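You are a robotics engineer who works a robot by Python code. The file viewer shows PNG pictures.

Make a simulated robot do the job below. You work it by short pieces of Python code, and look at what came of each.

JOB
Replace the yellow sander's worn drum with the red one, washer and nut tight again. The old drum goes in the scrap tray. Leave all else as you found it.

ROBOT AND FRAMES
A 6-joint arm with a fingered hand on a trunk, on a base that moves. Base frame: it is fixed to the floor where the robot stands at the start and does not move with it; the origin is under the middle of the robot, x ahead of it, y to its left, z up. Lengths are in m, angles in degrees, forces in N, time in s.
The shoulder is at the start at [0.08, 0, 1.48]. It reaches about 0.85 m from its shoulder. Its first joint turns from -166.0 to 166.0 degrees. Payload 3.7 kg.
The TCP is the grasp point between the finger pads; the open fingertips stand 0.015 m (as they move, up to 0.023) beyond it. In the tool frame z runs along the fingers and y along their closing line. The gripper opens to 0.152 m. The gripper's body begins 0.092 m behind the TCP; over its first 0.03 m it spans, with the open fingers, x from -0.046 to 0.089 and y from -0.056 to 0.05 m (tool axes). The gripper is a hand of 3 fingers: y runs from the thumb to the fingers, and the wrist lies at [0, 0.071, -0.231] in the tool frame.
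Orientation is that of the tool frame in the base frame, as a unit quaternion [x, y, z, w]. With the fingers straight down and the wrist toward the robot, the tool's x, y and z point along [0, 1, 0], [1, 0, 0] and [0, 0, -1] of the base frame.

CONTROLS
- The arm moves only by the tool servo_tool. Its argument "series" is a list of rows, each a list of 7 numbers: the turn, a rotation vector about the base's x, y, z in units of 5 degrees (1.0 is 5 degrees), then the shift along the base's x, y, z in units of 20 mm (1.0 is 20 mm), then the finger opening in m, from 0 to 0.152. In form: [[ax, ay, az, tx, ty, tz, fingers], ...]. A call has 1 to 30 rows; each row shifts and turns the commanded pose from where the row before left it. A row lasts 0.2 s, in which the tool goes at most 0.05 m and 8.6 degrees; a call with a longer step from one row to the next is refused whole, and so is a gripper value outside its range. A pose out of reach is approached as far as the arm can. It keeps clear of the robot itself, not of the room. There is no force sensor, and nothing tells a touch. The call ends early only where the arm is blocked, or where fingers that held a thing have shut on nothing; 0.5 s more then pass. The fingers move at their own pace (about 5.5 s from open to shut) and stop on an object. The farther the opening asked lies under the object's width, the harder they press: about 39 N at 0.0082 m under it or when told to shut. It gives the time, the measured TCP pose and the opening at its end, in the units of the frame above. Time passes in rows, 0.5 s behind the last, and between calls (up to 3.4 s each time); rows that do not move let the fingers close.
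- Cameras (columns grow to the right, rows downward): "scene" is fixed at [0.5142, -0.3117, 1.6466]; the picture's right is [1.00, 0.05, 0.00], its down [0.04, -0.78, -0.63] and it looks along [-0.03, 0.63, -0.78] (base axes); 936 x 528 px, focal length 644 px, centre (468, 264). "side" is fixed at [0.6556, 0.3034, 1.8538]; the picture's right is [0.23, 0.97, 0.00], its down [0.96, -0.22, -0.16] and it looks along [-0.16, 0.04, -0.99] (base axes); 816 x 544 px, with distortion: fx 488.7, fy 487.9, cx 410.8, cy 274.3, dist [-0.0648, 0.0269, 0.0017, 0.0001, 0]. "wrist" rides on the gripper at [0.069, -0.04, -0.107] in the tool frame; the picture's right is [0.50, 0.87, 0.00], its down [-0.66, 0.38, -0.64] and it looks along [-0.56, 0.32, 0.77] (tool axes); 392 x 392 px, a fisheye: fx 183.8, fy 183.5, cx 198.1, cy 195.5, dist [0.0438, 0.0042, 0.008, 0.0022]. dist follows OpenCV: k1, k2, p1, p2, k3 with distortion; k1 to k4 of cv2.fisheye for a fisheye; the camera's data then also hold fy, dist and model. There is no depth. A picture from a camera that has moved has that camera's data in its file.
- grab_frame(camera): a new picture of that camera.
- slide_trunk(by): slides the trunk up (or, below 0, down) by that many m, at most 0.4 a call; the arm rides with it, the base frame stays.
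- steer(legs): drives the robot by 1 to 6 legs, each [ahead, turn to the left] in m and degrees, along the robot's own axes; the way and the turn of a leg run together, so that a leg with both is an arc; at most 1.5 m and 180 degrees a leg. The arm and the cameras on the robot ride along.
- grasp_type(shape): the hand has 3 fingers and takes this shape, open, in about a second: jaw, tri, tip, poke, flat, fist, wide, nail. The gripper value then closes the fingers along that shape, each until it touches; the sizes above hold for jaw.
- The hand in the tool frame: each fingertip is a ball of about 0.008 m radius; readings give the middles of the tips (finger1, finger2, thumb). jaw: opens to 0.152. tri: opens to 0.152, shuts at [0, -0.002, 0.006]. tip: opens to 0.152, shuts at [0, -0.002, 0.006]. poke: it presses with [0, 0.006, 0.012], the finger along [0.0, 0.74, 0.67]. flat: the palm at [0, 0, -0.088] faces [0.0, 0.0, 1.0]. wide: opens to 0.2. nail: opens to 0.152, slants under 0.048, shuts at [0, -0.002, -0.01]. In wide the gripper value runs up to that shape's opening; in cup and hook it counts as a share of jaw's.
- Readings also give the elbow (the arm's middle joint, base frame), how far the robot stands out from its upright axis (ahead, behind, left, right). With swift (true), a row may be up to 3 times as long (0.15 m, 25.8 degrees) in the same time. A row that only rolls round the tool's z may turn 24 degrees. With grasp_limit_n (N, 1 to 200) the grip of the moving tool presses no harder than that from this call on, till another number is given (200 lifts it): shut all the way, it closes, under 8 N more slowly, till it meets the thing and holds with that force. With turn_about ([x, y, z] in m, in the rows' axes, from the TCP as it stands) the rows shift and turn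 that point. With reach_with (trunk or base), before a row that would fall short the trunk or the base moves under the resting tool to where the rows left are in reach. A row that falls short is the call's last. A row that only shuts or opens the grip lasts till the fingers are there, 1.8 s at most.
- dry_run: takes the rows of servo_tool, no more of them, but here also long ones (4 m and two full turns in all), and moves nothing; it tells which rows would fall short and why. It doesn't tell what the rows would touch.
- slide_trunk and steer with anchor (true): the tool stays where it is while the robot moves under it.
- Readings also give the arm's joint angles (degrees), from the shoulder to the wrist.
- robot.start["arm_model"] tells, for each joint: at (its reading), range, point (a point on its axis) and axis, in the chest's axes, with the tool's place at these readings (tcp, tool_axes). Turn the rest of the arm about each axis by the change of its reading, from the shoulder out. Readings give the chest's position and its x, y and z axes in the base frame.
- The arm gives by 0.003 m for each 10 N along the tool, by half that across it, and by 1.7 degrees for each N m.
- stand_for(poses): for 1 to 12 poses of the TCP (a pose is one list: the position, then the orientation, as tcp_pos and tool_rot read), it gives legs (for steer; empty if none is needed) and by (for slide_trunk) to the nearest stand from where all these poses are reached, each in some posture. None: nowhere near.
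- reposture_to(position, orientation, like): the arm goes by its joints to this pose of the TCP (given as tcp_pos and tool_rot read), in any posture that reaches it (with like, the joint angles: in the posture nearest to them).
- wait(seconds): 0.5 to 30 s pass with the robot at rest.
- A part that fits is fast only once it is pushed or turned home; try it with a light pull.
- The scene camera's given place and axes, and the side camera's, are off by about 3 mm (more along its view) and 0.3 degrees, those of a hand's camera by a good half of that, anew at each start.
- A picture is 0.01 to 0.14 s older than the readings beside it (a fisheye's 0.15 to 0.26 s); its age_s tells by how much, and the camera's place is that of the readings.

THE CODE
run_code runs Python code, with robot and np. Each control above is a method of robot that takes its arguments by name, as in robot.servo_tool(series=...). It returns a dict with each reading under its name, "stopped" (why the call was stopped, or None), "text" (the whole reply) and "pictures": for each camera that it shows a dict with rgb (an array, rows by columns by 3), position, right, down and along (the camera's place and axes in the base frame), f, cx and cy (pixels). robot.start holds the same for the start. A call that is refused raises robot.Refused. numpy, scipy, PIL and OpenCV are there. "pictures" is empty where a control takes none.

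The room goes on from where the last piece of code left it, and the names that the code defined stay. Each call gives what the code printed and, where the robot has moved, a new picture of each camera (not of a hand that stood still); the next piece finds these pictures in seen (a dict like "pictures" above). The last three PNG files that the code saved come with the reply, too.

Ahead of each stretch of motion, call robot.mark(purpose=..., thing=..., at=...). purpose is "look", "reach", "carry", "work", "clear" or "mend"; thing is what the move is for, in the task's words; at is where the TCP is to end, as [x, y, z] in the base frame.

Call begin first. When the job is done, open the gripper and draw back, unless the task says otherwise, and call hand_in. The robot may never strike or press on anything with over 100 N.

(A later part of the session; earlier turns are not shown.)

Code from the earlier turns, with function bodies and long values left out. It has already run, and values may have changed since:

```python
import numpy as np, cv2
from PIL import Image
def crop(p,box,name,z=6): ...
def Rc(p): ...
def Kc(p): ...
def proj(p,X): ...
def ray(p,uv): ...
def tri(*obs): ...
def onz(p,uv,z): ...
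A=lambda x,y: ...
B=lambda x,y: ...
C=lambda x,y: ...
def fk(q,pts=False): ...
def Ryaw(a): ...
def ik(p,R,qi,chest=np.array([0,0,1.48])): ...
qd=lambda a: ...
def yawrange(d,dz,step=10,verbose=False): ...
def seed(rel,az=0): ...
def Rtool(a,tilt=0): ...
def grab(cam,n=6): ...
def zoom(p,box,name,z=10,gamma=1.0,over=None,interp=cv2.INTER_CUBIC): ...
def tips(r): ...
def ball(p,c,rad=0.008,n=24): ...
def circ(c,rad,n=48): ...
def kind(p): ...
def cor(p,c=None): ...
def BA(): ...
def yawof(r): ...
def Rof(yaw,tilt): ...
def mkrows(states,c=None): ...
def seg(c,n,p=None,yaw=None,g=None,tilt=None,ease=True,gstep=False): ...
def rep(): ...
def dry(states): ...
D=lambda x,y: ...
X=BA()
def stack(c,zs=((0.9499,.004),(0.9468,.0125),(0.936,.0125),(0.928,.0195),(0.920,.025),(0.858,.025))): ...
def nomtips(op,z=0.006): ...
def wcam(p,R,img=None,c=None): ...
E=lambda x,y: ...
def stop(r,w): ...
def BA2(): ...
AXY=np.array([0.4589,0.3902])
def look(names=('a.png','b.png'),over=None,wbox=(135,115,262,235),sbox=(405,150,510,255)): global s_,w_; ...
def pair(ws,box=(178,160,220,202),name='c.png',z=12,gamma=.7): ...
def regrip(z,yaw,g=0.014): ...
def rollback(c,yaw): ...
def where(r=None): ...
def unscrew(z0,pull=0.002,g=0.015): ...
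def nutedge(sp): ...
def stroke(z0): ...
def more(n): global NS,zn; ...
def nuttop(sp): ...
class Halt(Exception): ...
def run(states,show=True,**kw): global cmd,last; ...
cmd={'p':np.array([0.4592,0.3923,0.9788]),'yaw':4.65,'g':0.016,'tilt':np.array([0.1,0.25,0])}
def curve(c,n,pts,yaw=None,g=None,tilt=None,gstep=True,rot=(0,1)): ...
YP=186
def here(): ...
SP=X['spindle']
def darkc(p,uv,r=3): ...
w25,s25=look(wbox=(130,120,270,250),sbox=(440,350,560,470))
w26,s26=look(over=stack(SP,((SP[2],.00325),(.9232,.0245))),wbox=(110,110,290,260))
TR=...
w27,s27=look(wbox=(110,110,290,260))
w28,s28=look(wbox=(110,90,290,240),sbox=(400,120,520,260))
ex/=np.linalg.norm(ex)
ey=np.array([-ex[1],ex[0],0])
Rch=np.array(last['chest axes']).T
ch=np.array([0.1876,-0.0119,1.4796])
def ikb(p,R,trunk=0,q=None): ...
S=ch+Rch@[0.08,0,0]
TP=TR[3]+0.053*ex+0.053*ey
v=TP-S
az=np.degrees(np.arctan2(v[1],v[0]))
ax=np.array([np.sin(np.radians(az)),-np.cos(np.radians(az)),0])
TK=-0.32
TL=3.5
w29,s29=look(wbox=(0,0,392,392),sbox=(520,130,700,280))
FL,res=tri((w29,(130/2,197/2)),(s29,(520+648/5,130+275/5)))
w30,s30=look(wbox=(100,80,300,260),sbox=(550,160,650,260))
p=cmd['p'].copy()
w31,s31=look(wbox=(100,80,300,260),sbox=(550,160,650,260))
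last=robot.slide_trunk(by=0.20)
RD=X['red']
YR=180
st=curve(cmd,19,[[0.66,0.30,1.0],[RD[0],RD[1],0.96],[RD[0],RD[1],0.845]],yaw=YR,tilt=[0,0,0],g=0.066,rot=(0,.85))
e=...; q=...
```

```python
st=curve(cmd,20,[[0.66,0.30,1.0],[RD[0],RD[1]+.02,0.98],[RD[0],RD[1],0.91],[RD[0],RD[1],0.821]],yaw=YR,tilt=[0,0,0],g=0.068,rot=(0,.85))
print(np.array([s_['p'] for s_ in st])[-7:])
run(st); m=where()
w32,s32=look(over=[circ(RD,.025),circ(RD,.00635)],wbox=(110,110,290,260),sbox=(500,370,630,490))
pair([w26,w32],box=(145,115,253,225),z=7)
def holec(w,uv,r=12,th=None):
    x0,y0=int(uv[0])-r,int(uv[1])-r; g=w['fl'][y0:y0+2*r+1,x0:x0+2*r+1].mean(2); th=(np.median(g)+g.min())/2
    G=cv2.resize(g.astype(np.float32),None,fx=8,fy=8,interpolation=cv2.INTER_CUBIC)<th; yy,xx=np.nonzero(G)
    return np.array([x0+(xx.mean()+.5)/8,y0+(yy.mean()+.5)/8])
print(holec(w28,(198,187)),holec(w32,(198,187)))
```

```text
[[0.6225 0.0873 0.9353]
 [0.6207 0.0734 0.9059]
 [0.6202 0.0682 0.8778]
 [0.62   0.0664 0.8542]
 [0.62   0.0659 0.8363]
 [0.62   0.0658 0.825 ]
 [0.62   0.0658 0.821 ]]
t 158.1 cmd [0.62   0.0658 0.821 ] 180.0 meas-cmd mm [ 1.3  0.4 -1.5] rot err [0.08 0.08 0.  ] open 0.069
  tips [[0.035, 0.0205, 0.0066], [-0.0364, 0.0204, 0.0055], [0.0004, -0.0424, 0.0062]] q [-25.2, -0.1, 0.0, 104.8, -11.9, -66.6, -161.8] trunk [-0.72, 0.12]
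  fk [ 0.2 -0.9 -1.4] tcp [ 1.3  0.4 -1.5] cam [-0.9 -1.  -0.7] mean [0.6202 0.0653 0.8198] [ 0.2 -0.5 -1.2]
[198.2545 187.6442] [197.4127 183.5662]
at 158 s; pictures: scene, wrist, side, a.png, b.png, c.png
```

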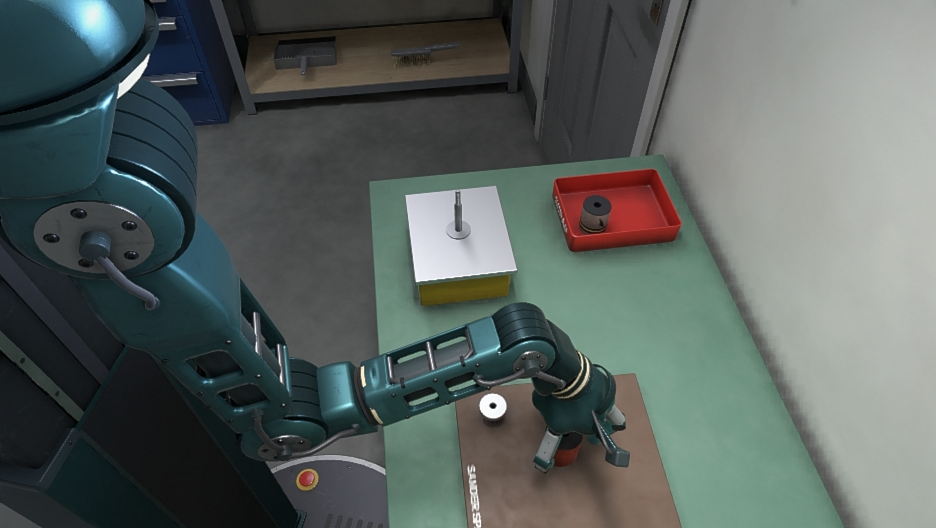

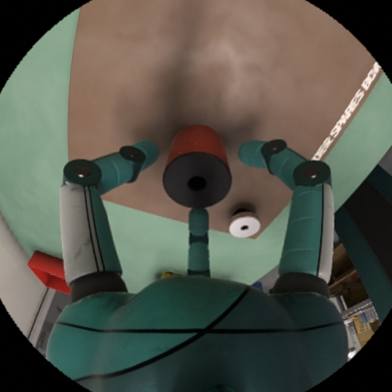

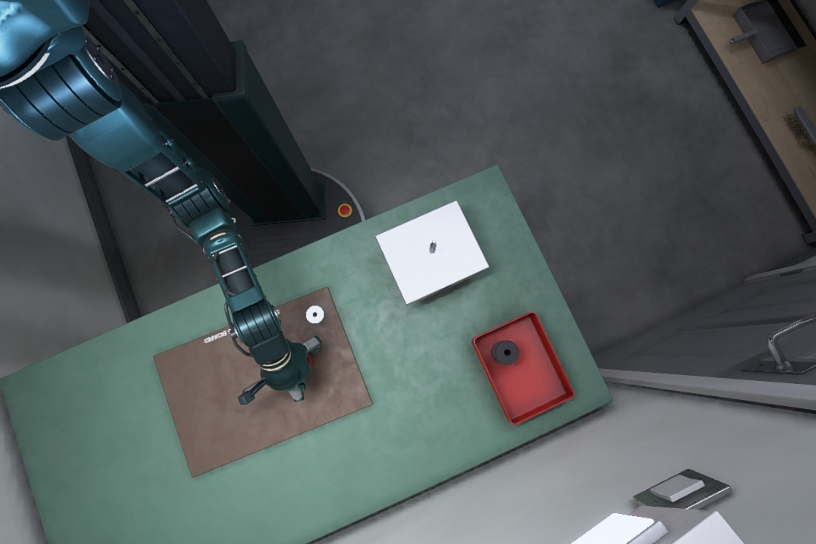

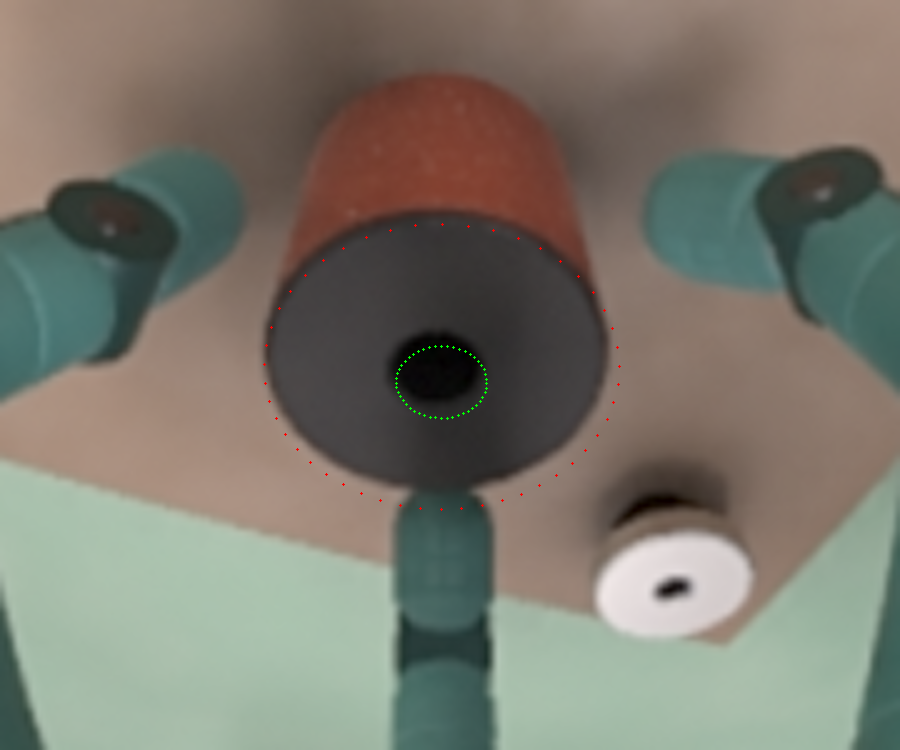

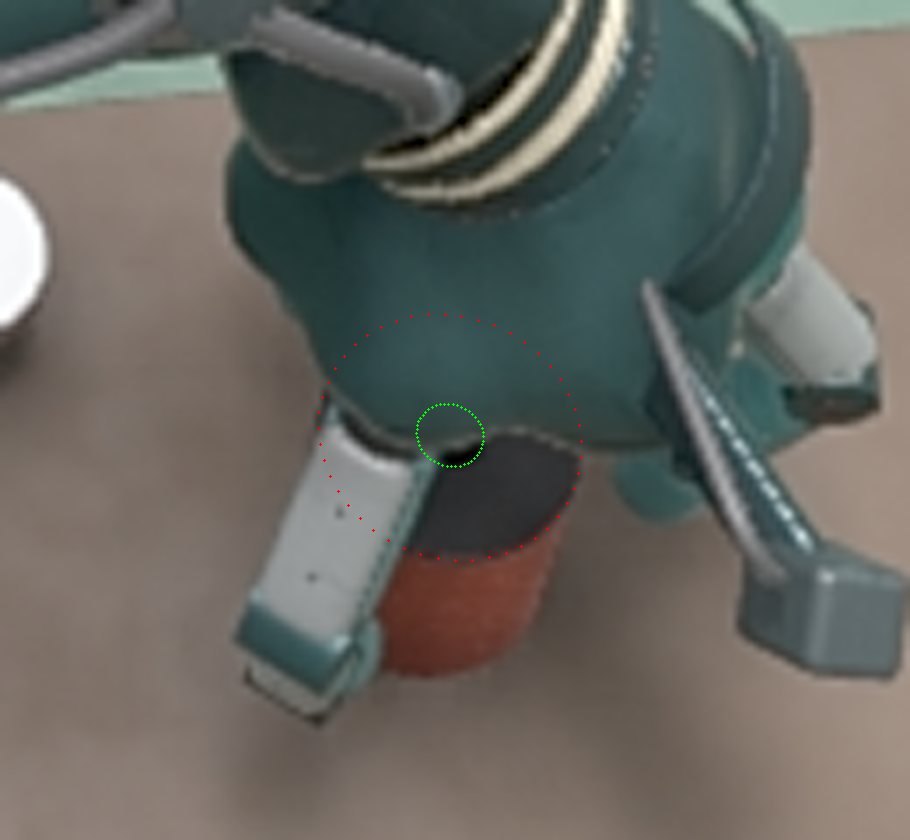

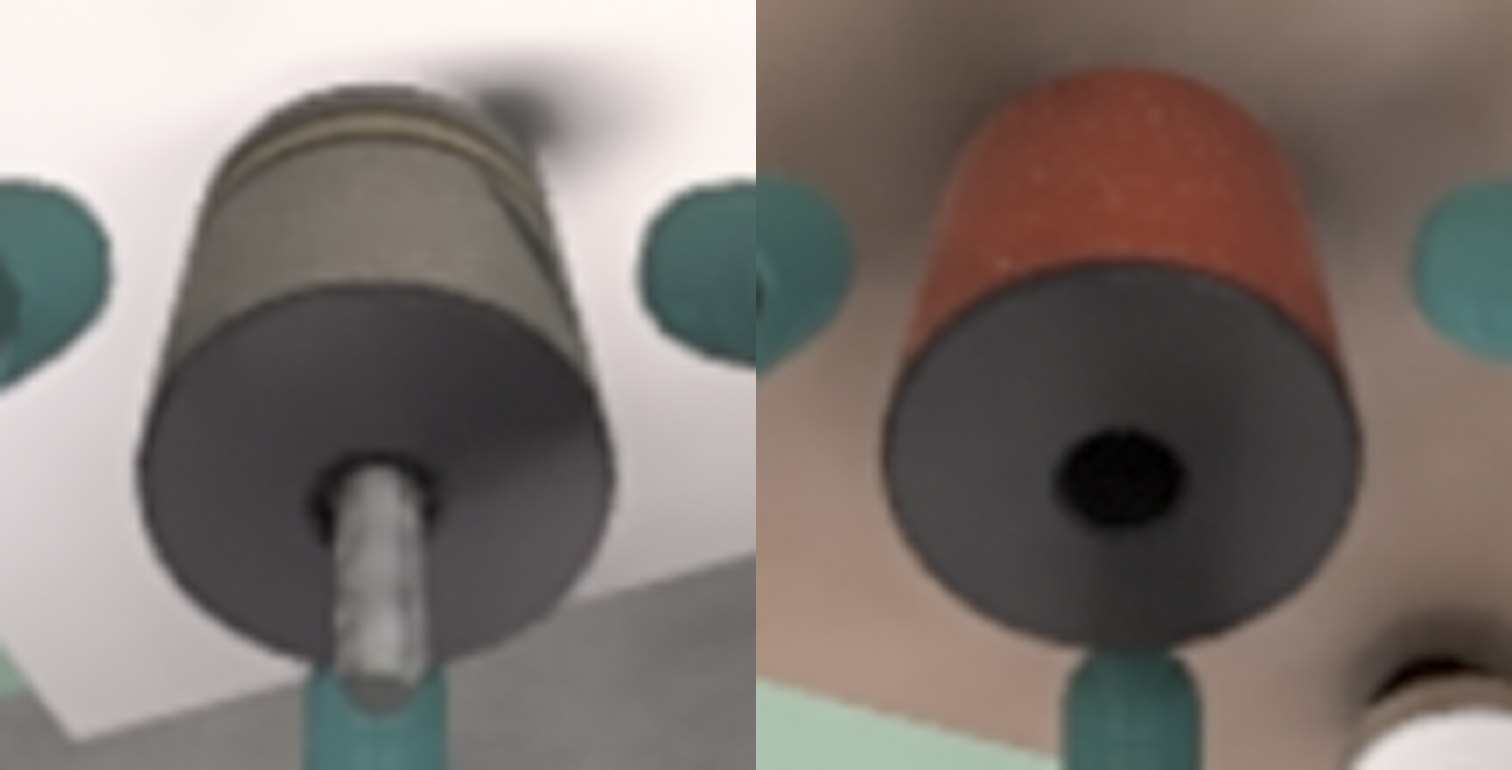

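```python
cmd['p']=cmd['p']+[0,-0.0002,-0.0009]
st=seg(cmd,2,p=cmd['p']+[0.0014,-0.0011,-0.0012],g=0.040,gstep=True,ease=False); st+=seg(st[-1],5)
run(st,grasp_limit_n=20); mR=where()
w33,s33=look(wbox=(110,110,290,260),sbox=(500,370,630,490))
print(holec(w28,(198,187)),holec(w33,(198,187)))
assert last['opening']>0.044
robot.mark(purpose="carry",thing="red drum",at=[*AXY,0.917])
last=robot.slide_trunk(by=0.12); cmd['p']=cmd['p']+[0,0,0.12]; print(last['text']); where()
w34,s34=look(wbox=(110,110,290,260),sbox=(500,320,650,470))
print(holec(w34,(198,187)))
pair([w28,w34],box=(145,115,253,225),z=7)
```

```text
t 159.6 cmd [0.6214 0.0645 0.8189] 180.0 meas-cmd mm [ 0.1 -0.2  0.7] rot err [ 0.08 -0.08  0.  ] open 0.0475
  tips [[0.0252, 0.0144, 0.0047], [-0.0255, 0.0152, 0.0055], [0.0005, -0.03, 0.0058]] q [-25.0, 0.0, 0.0, 104.5, -11.8, -66.2, -162.0] trunk [-0.72, 0.12]
  fk [ 0.5 -0.2 -0.1] tcp [ 0.1 -0.2  0.7] cam [ 0.1 -0.5  0.8] mean [0.6217 0.0642 0.8194] [ 0.2 -0.3  0.5]
[198.2545 187.6442] [198.2515 188.6507]
clock: 161.6
tcp_pos: [0.6223, 0.0649, 0.9388]
tool_rot: [0.707, -0.707, -0.001, 0.0]
opening: 0.0475
shape: jaw
fingertips: [[0.0252, 0.0144, 0.0047], [-0.0255, 0.0152, 0.0055], [0.0005, -0.03, 0.0058]]
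joint angles: [-25.0, 0.1, 0.0, 104.3, -11.8, -66.1, -161.9]
elbow: [0.3011, -0.0143, 1.1367]
trunk travel left (down, up): [-0.84, 0.0]
robot x, y, heading: [0.1857, -0.0148, -7.7]
stands out: [0.494, 0.268, 0.304, 0.304]
chest position: [0.1871, -0.0126, 1.4791]
chest axes: [[0.9905, -0.1376, -0.0002], [0.1376, 0.9905, -0.0001], [0.0002, 0.0001, 1.0]]
  fk [ 0.2 -0.3 -0.4] tcp [ 0.9  0.4 -0.1] cam [ 0.2 -0.4  0.9] mean [0.6218 0.0644 0.939 ] [ 0.4 -0.1  0.1]
[198.3723 188.5819]
at 162 s; pictures: scene, wrist, side, a.png, b.png, c.png
```

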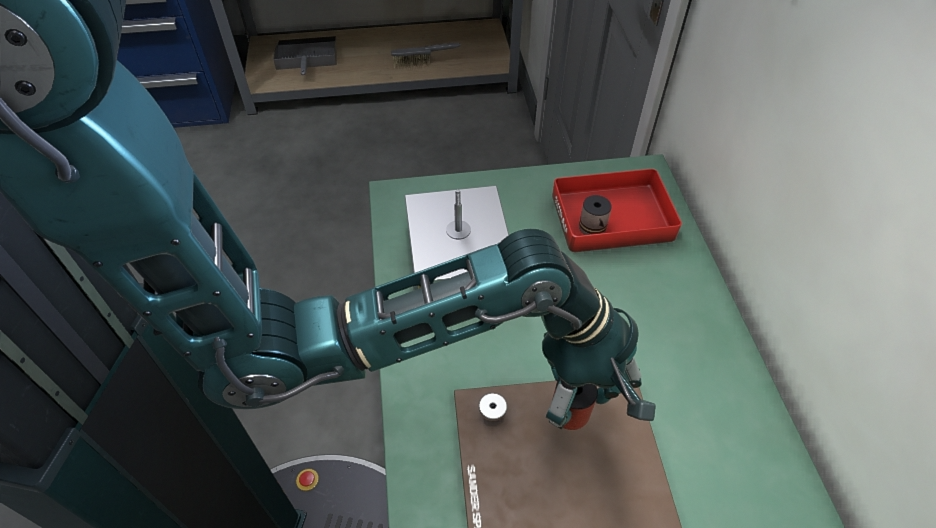

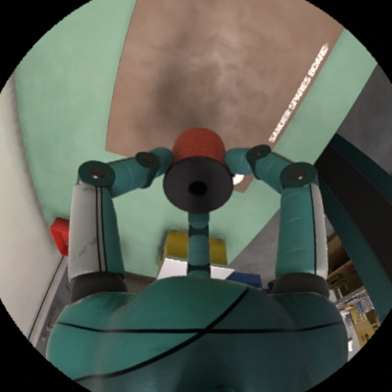

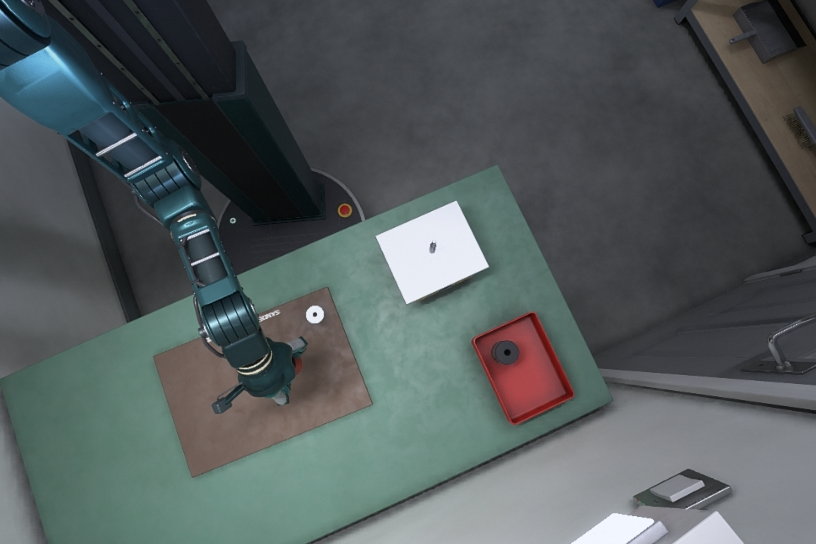

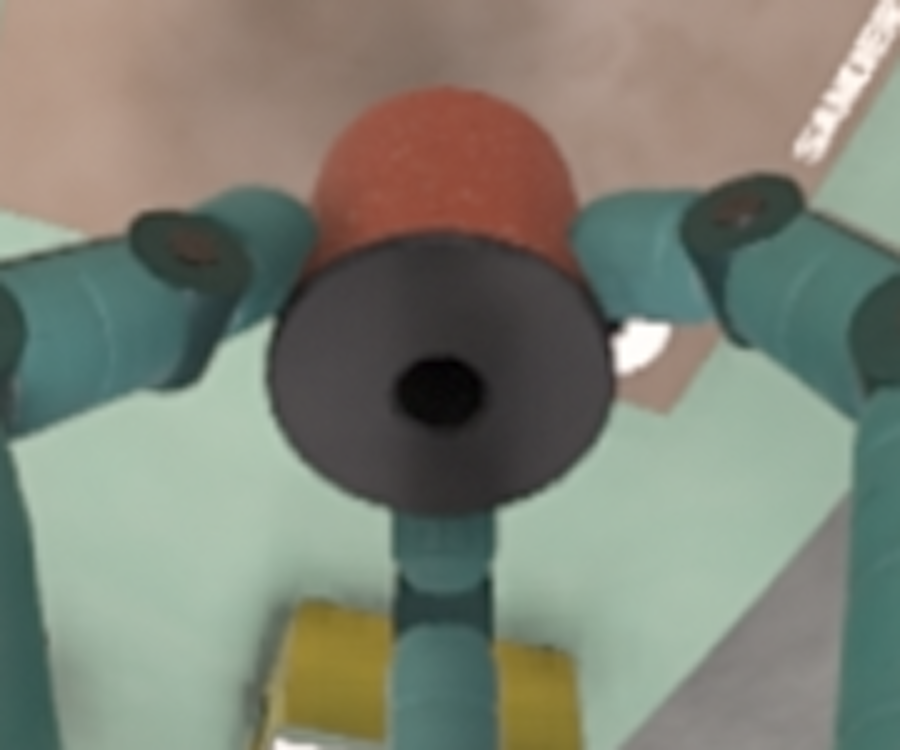

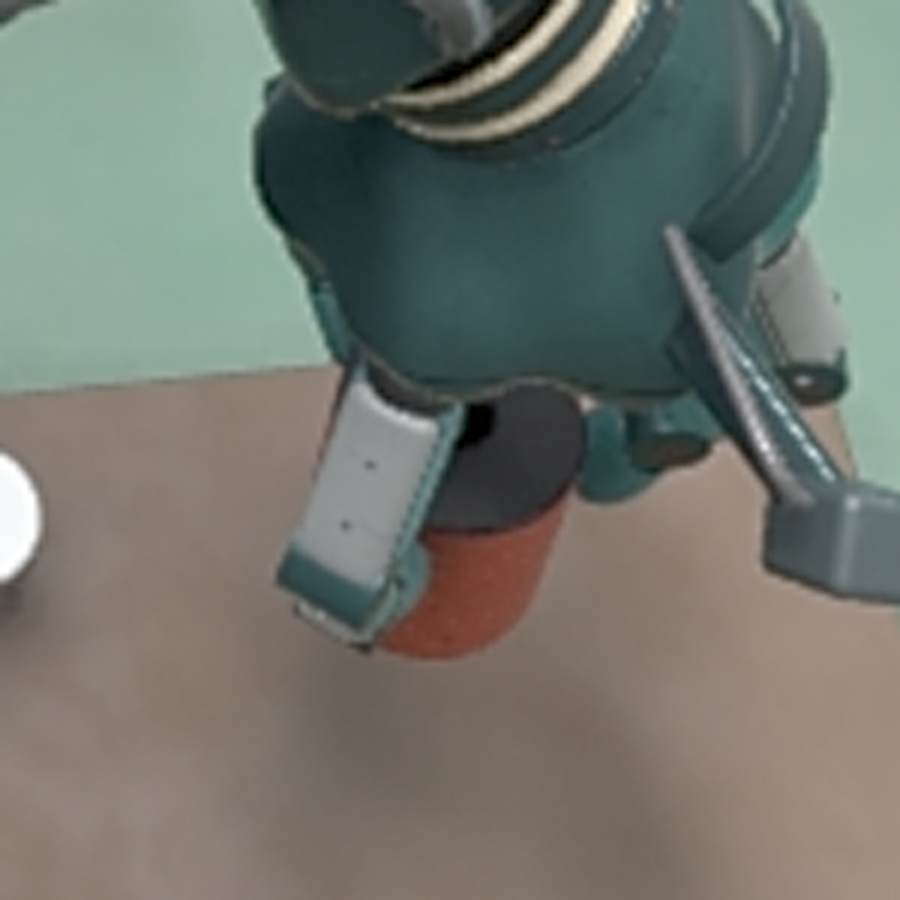

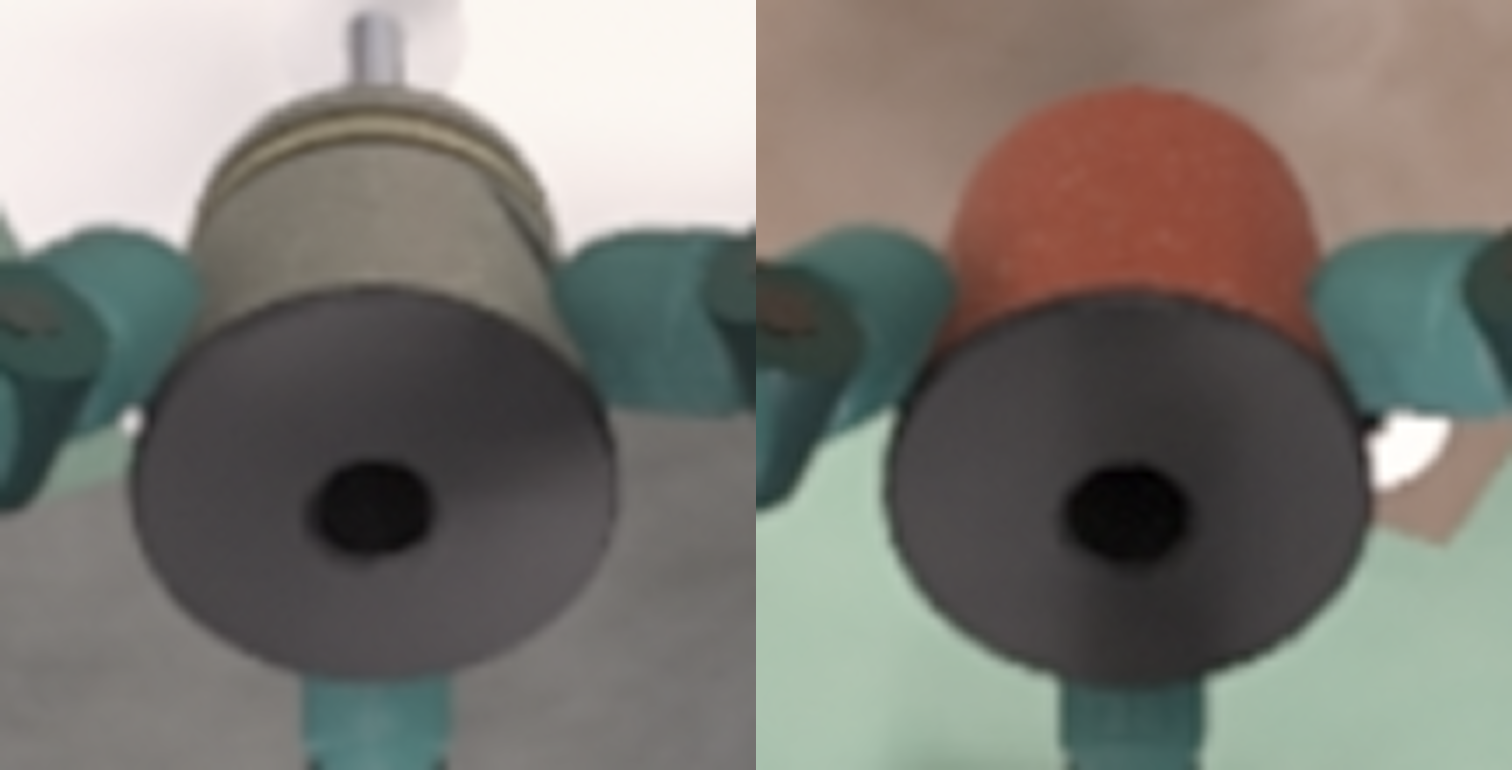

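```python
cmd['p']=cmd['p']+[0.0003,0,0.0002]
st=curve(cmd,17,[[0.60,0.13,1.02],[0.50,0.33,1.04],[*AXY,1.04],[*AXY,1.011]],yaw=231,rot=(0.05,1))
print(np.array([s_['p'] for s_ in st])[-7:])
st+=seg(st[-1],1)
run(st); m=where()
ax_=np.linspace([SP[0],SP[1],0.862],[SP[0],SP[1],1.02],80)
w35,s35=look(over=[ax_,circ([SP[0],SP[1],m[2]+.0068],.0247),circ([SP[0],SP[1],m[2]-.052],.0247)],wbox=(130,90,270,220),sbox=(410,130,510,250))
Image.fromarray(np.hstack([zoom(q_,(425,135,495,245),None,9,.7) for q_ in(s28,s35)])).save('c.png')
```

```text
[[0.5106 0.3026 1.0356]
 [0.4954 0.3298 1.0372]
 [0.4815 0.3538 1.0372]
 [0.4696 0.3735 1.0341]
 [0.4615 0.3863 1.0254]
 [0.459  0.39   1.015 ]
 [0.4589 0.3902 1.011 ]]
t 165.3 cmd [0.4589 0.3902 1.011 ] 231.0 meas-cmd mm [0.8 0.3 0.7] rot err [-0.18 -0.18 -0.26] open 0.0475
  tips [[0.0252, 0.0144, 0.0047], [-0.0255, 0.0152, 0.0055], [0.0005, -0.03, 0.0058]] q [-75.8, 17.4, 0.0, 97.2, -11.5, -76.2, -164.1] trunk [-0.84, 0.0]
  fk [-0.9 -0.4 -0.5] tcp [0.8 0.3 0.7] cam [ 0.8 -0.4  1.8] mean [0.4592 0.39   1.0117] [ 0.3 -0.2  0.7]
at 165 s; pictures: scene, wrist, side, a.png, b.png, c.png
```

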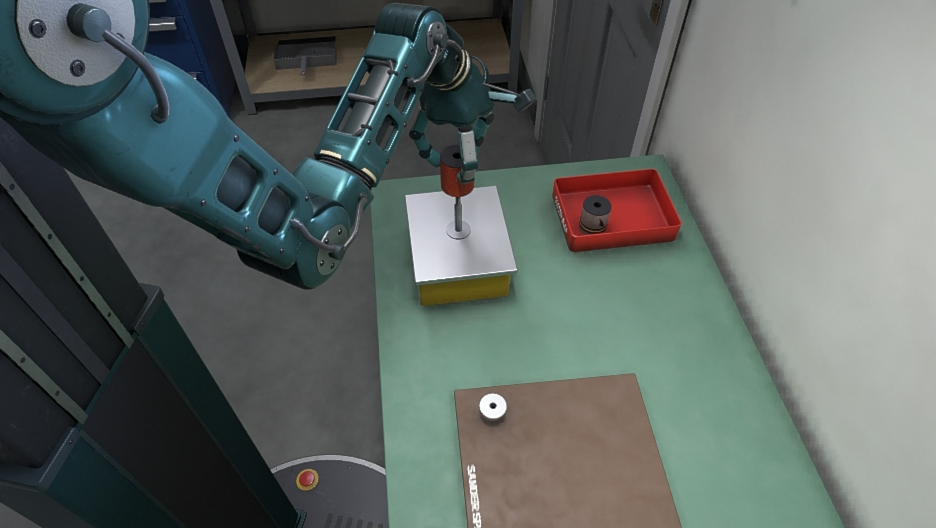

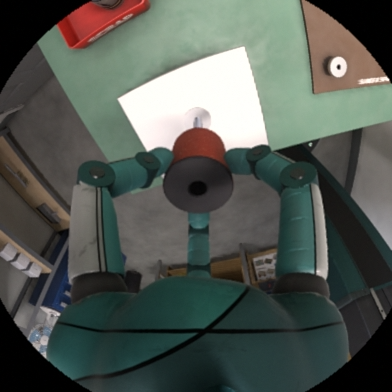

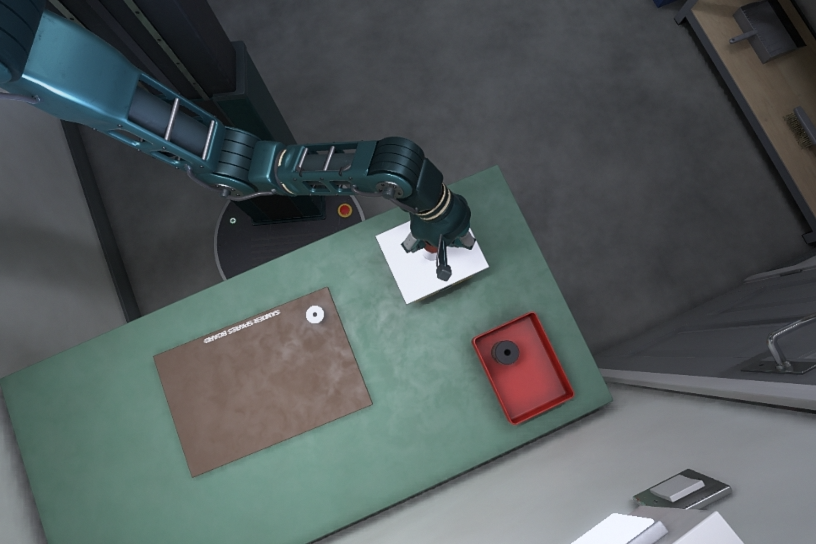

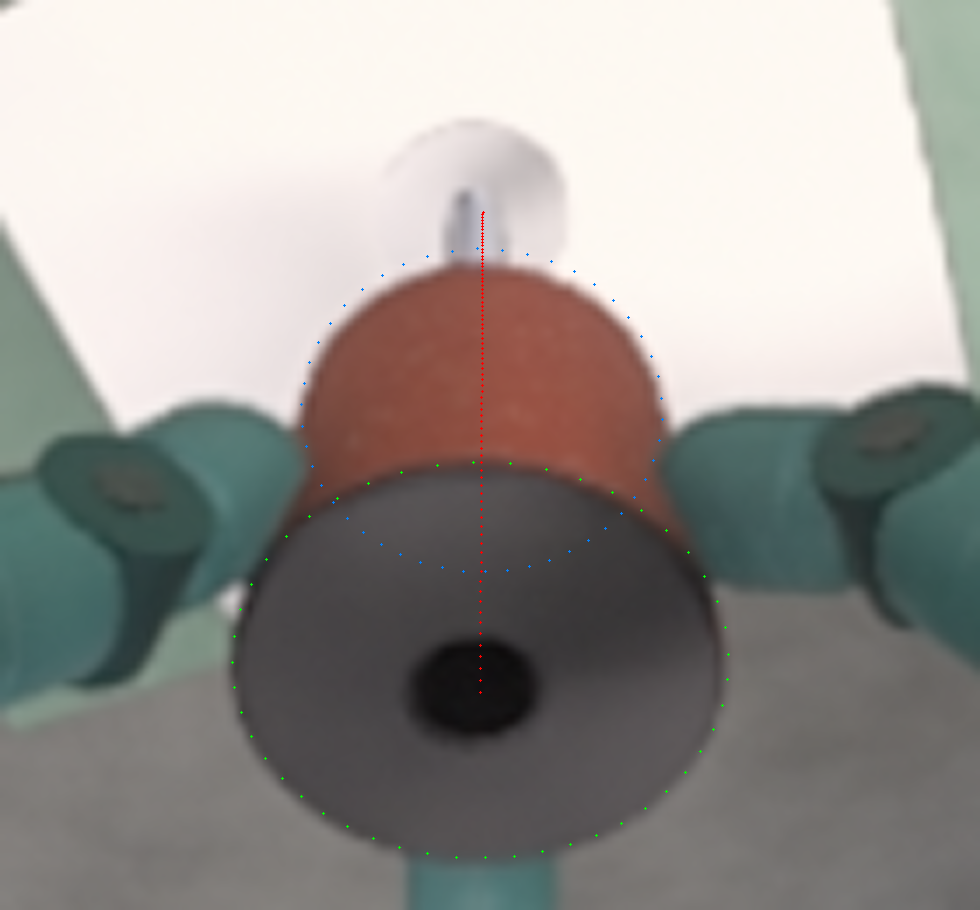

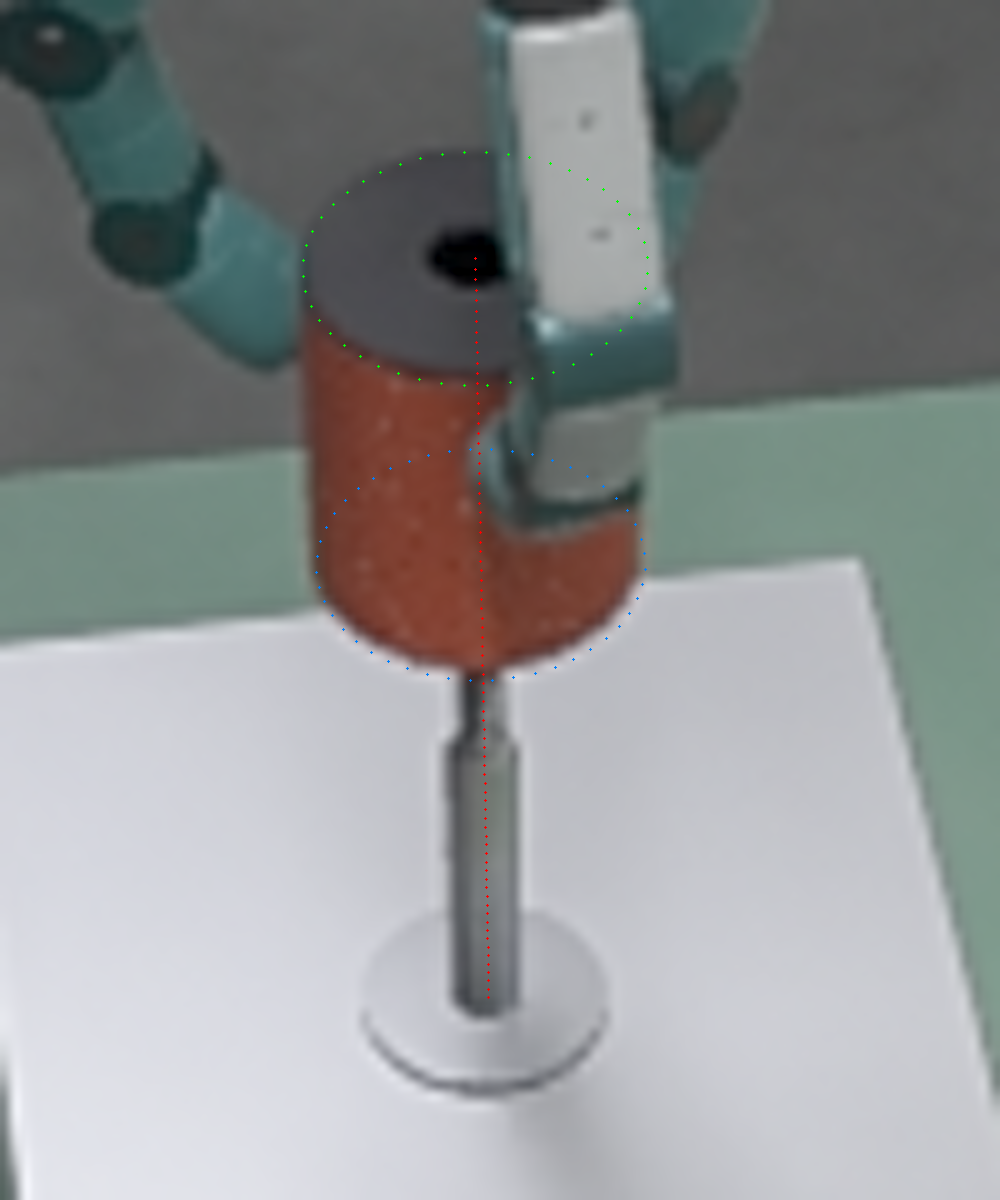

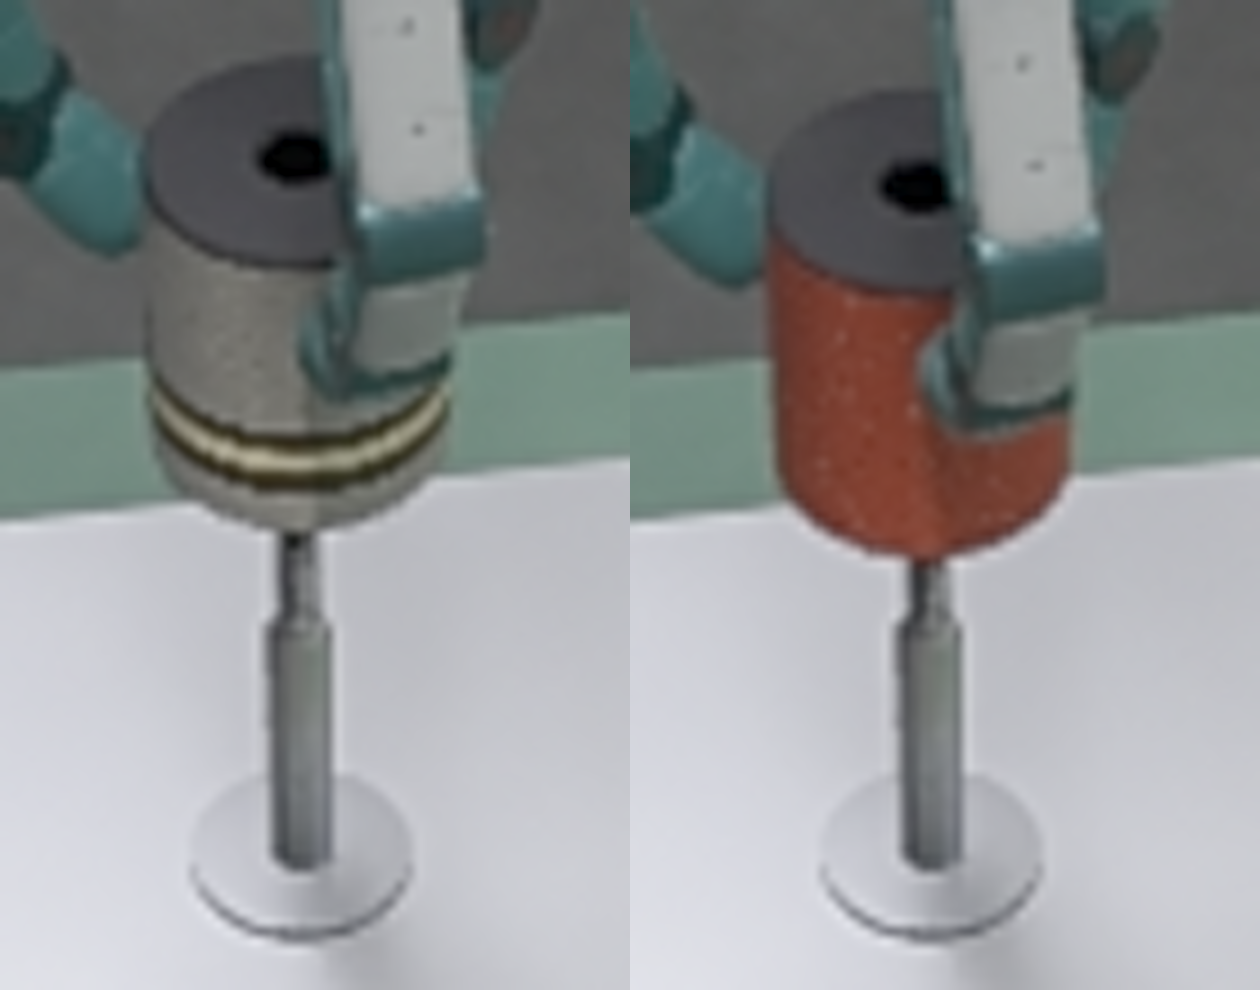

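```python
cmd['tilt']=np.array([-0.12,-0.12,0]); cmd['p']=cmd['p']+[-0.0002,0,0.0003]
run(seg(cmd,8,p=[*AXY,0.966],tilt=[0,0,0],ease=False)); m=where()
w=grab('wrist',2); h=holec(w,(198,187)); print(h)
if m[2]-cmd['p'][2]<0.002 and abs(h[1]-188.4)<1.5:
    run(seg(cmd,7,p=[*AXY,0.920],ease=False)+seg({**cmd,'p':np.array([*AXY,0.920])},2,p=[*AXY,0.9148],ease=False)); m=where()
w36,s36=look(over=stack(SP,((SP[2],.00325),(.9232,.0247))),wbox=(110,110,290,260))
Image.fromarray(np.hstack([zoom(q_,(425,175,495,250),None,9,.7) for q_ in(s27,s36)])).save('b.png')
pair([w27,w36],box=(145,115,253,225),z=7)
```

```text
t 167.2 cmd [0.4589 0.3902 0.966 ] 231.0 meas-cmd mm [ 0.8 -0.5 -0.6] rot err [-0.11 -0.32 -0.41] open 0.0475
  tips [[0.0252, 0.0144, 0.0047], [-0.0255, 0.0152, 0.0055], [0.0005, -0.03, 0.0058]] q [-75.8, 15.8, 0.0, 89.5, -12.2, -67.0, -162.0] trunk [-0.84, 0.0]
  fk [-0.5  0.3 -0.9] tcp [ 0.8 -0.5 -0.6] cam [-1.4 -1.5 -0.3] mean [0.4586 0.3896 0.9654] [-0.3 -0.6 -0.6]
[197.7685 188.3465]
t 169.4 cmd [0.4589 0.3902 0.9148] 231.0 meas-cmd mm [ 0.4  0.5 -0.6] rot err [-0.11 -0.32 -0.41] open 0.0475
  tips [[0.0253, 0.0151, 0.0047], [-0.0255, 0.0152, 0.0055], [-0.0005, -0.0292, 0.0049]] q [-75.7, 15.4, 0.0, 78.9, -13.5, -56.3, -159.3] trunk [-0.84, 0.0]
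  fk [ 0.  -0.5 -1.1] tcp [ 0.4  0.5 -0.6] cam [ 0.2 -0.  -1.3] mean [0.4591 0.3902 0.9138] [ 0.2 -0.  -1. ]
at 169 s; pictures: scene, wrist, side, a.png, b.png, c.png
```

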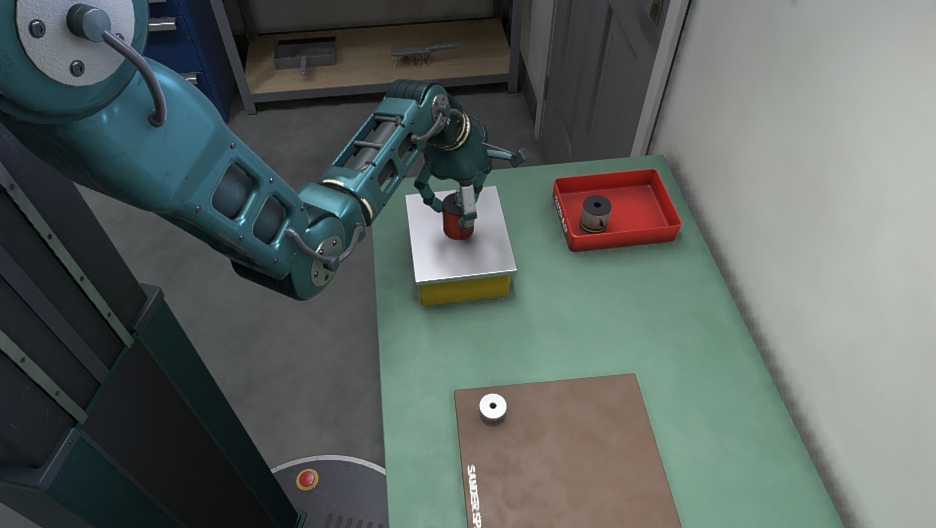

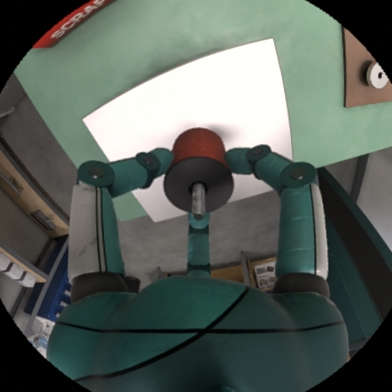

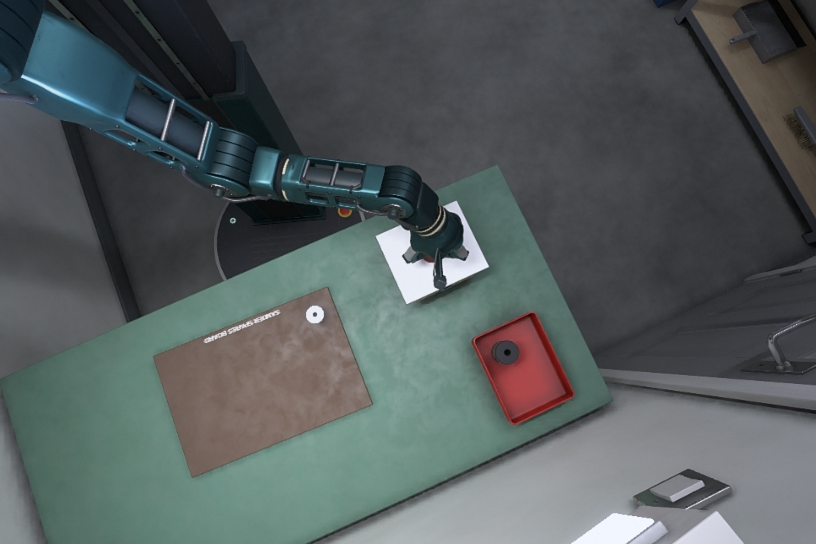

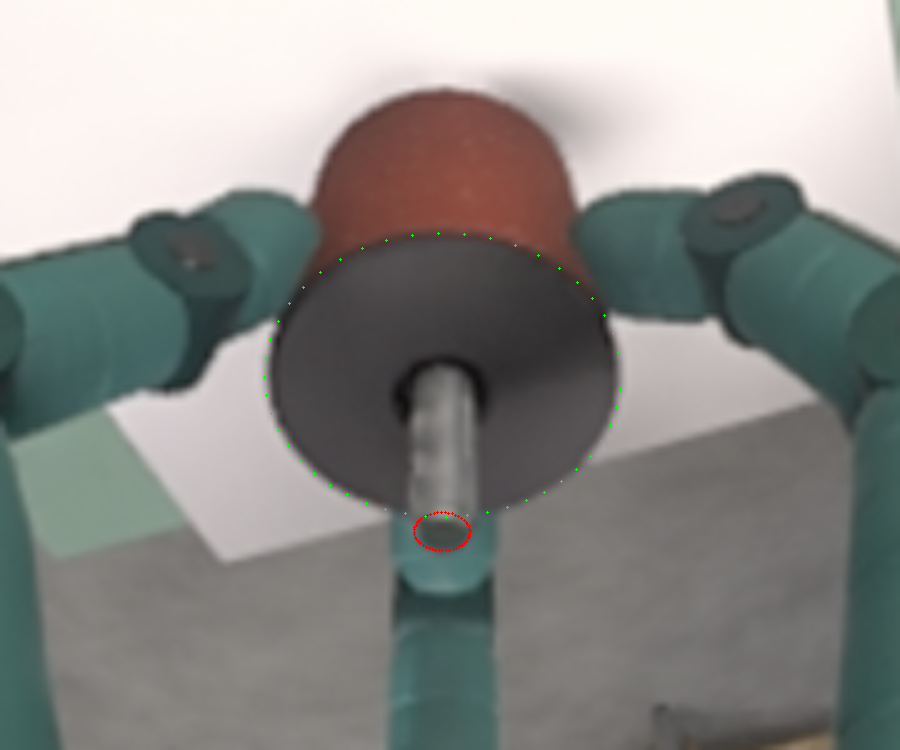

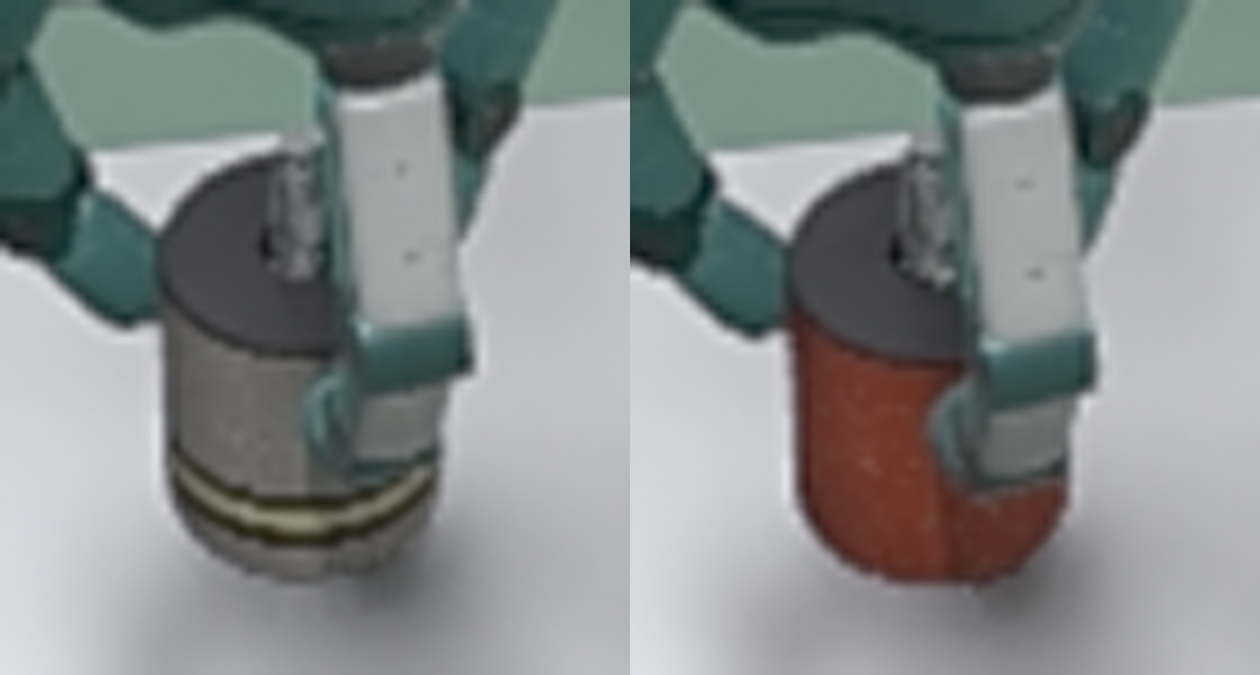

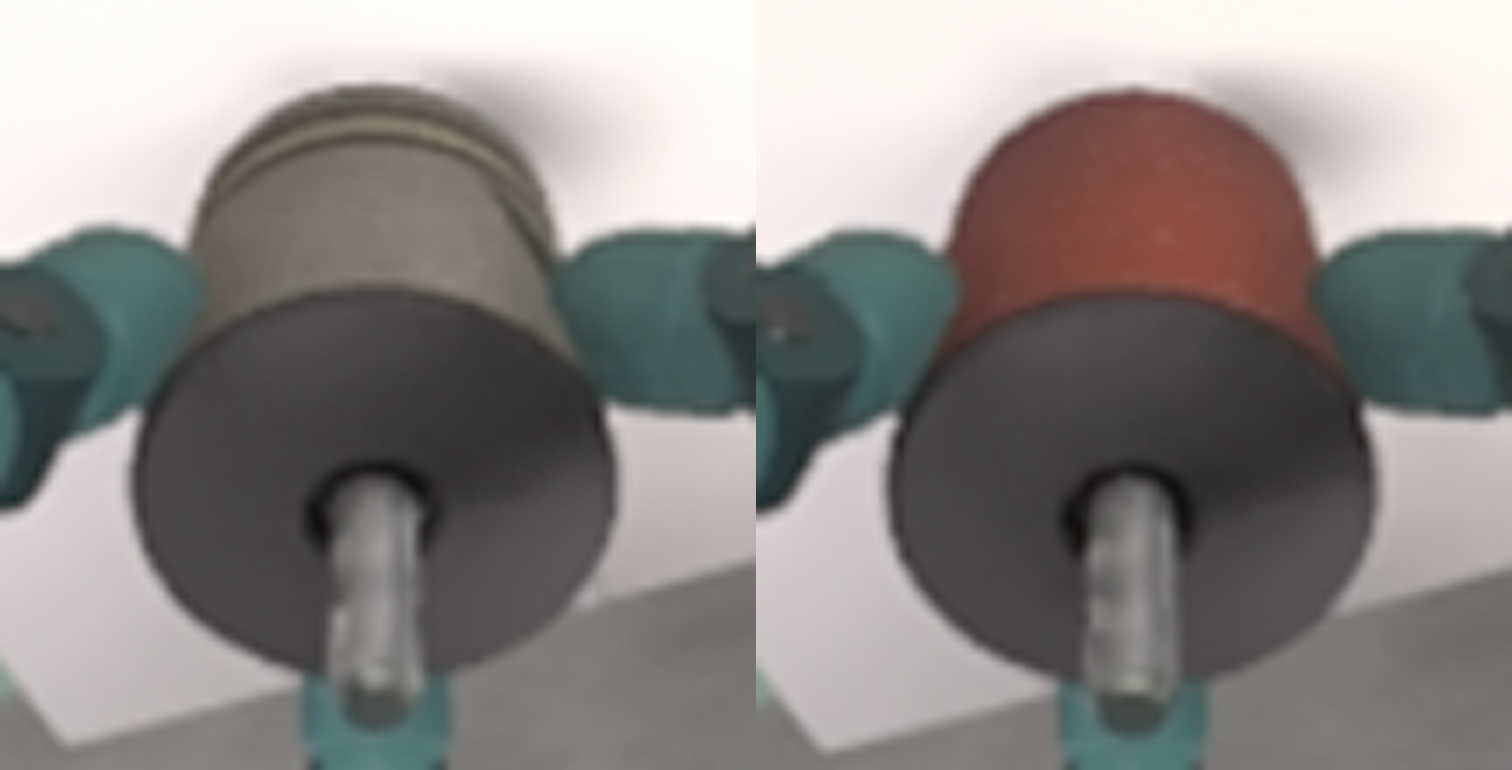

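```python
WP=np.array([0.5252,0.1158])
robot.mark(purpose="clear",thing="red drum",at=[*AXY,0.98])
cmd['p']=cmd['p']+[0,0,-0.0007]; cmd['tilt']=np.array([-0.1,-0.25,0])
st=seg(cmd,1,g=0.060,gstep=True)
st+=seg(st[-1],3,p=[*AXY,0.965],ease=False)
run(st,show=False)
robot.mark(purpose="reach",thing="washer",at=[*WP,0.795])
st=curve(cmd,17,[[0.461,0.38,1.0],[0.485,0.27,0.99],[*WP,0.93],[*WP,0.7955]],yaw=YP,tilt=[0,0,0],g=0.054,rot=(0,.7))
print(np.array([s_['p'] for s_ in st])[:7])
run(st); m=where()
w37,s37=look(over=[circ([*WP,0.7925],.0193),circ([*WP,0.7845],.0193)],wbox=(130,120,270,250),sbox=(440,350,560,470))
w25c=wcam(np.array([0.5251,0.1158,0.7814]),Rof(186,[0,0,0]),w25)
zoom(w25c,(130,120,270,250),'c.png',7,.7,[circ([*WP,0.7925],.0193),circ([*WP,0.7845],.0193)])
```

```text
[[0.4592 0.3889 0.9688]
 [0.4605 0.3826 0.9782]
 [0.4638 0.3677 0.9872]
 [0.4688 0.3452 0.9909]
 [0.475  0.3182 0.9896]
 [0.482  0.2882 0.9845]
 [0.4897 0.2562 0.9768]]
t 175.4 cmd [0.5252 0.1158 0.7955] 186.0 meas-cmd mm [-0.1  0.   0.6] rot err [0.39 0.26 0.  ] open 0.0525
  tips [[0.0302, 0.0167, 0.0063], [-0.0299, 0.0176, 0.0063], [-0.0003, -0.0345, 0.0054]] q [-42.5, -7.5, 0.0, 80.4, -28.0, -40.0, -134.9] trunk [-0.84, 0.0]
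  fk [-0.2 -0.  -0.3] tcp [-0.1  0.   0.6] cam [0.1 0.3 0.6] mean [0.5251 0.1159 0.7958] [-0.1  0.1  0.3]
at 175 s; pictures: scene, wrist, side, a.png, b.png, c.png
```

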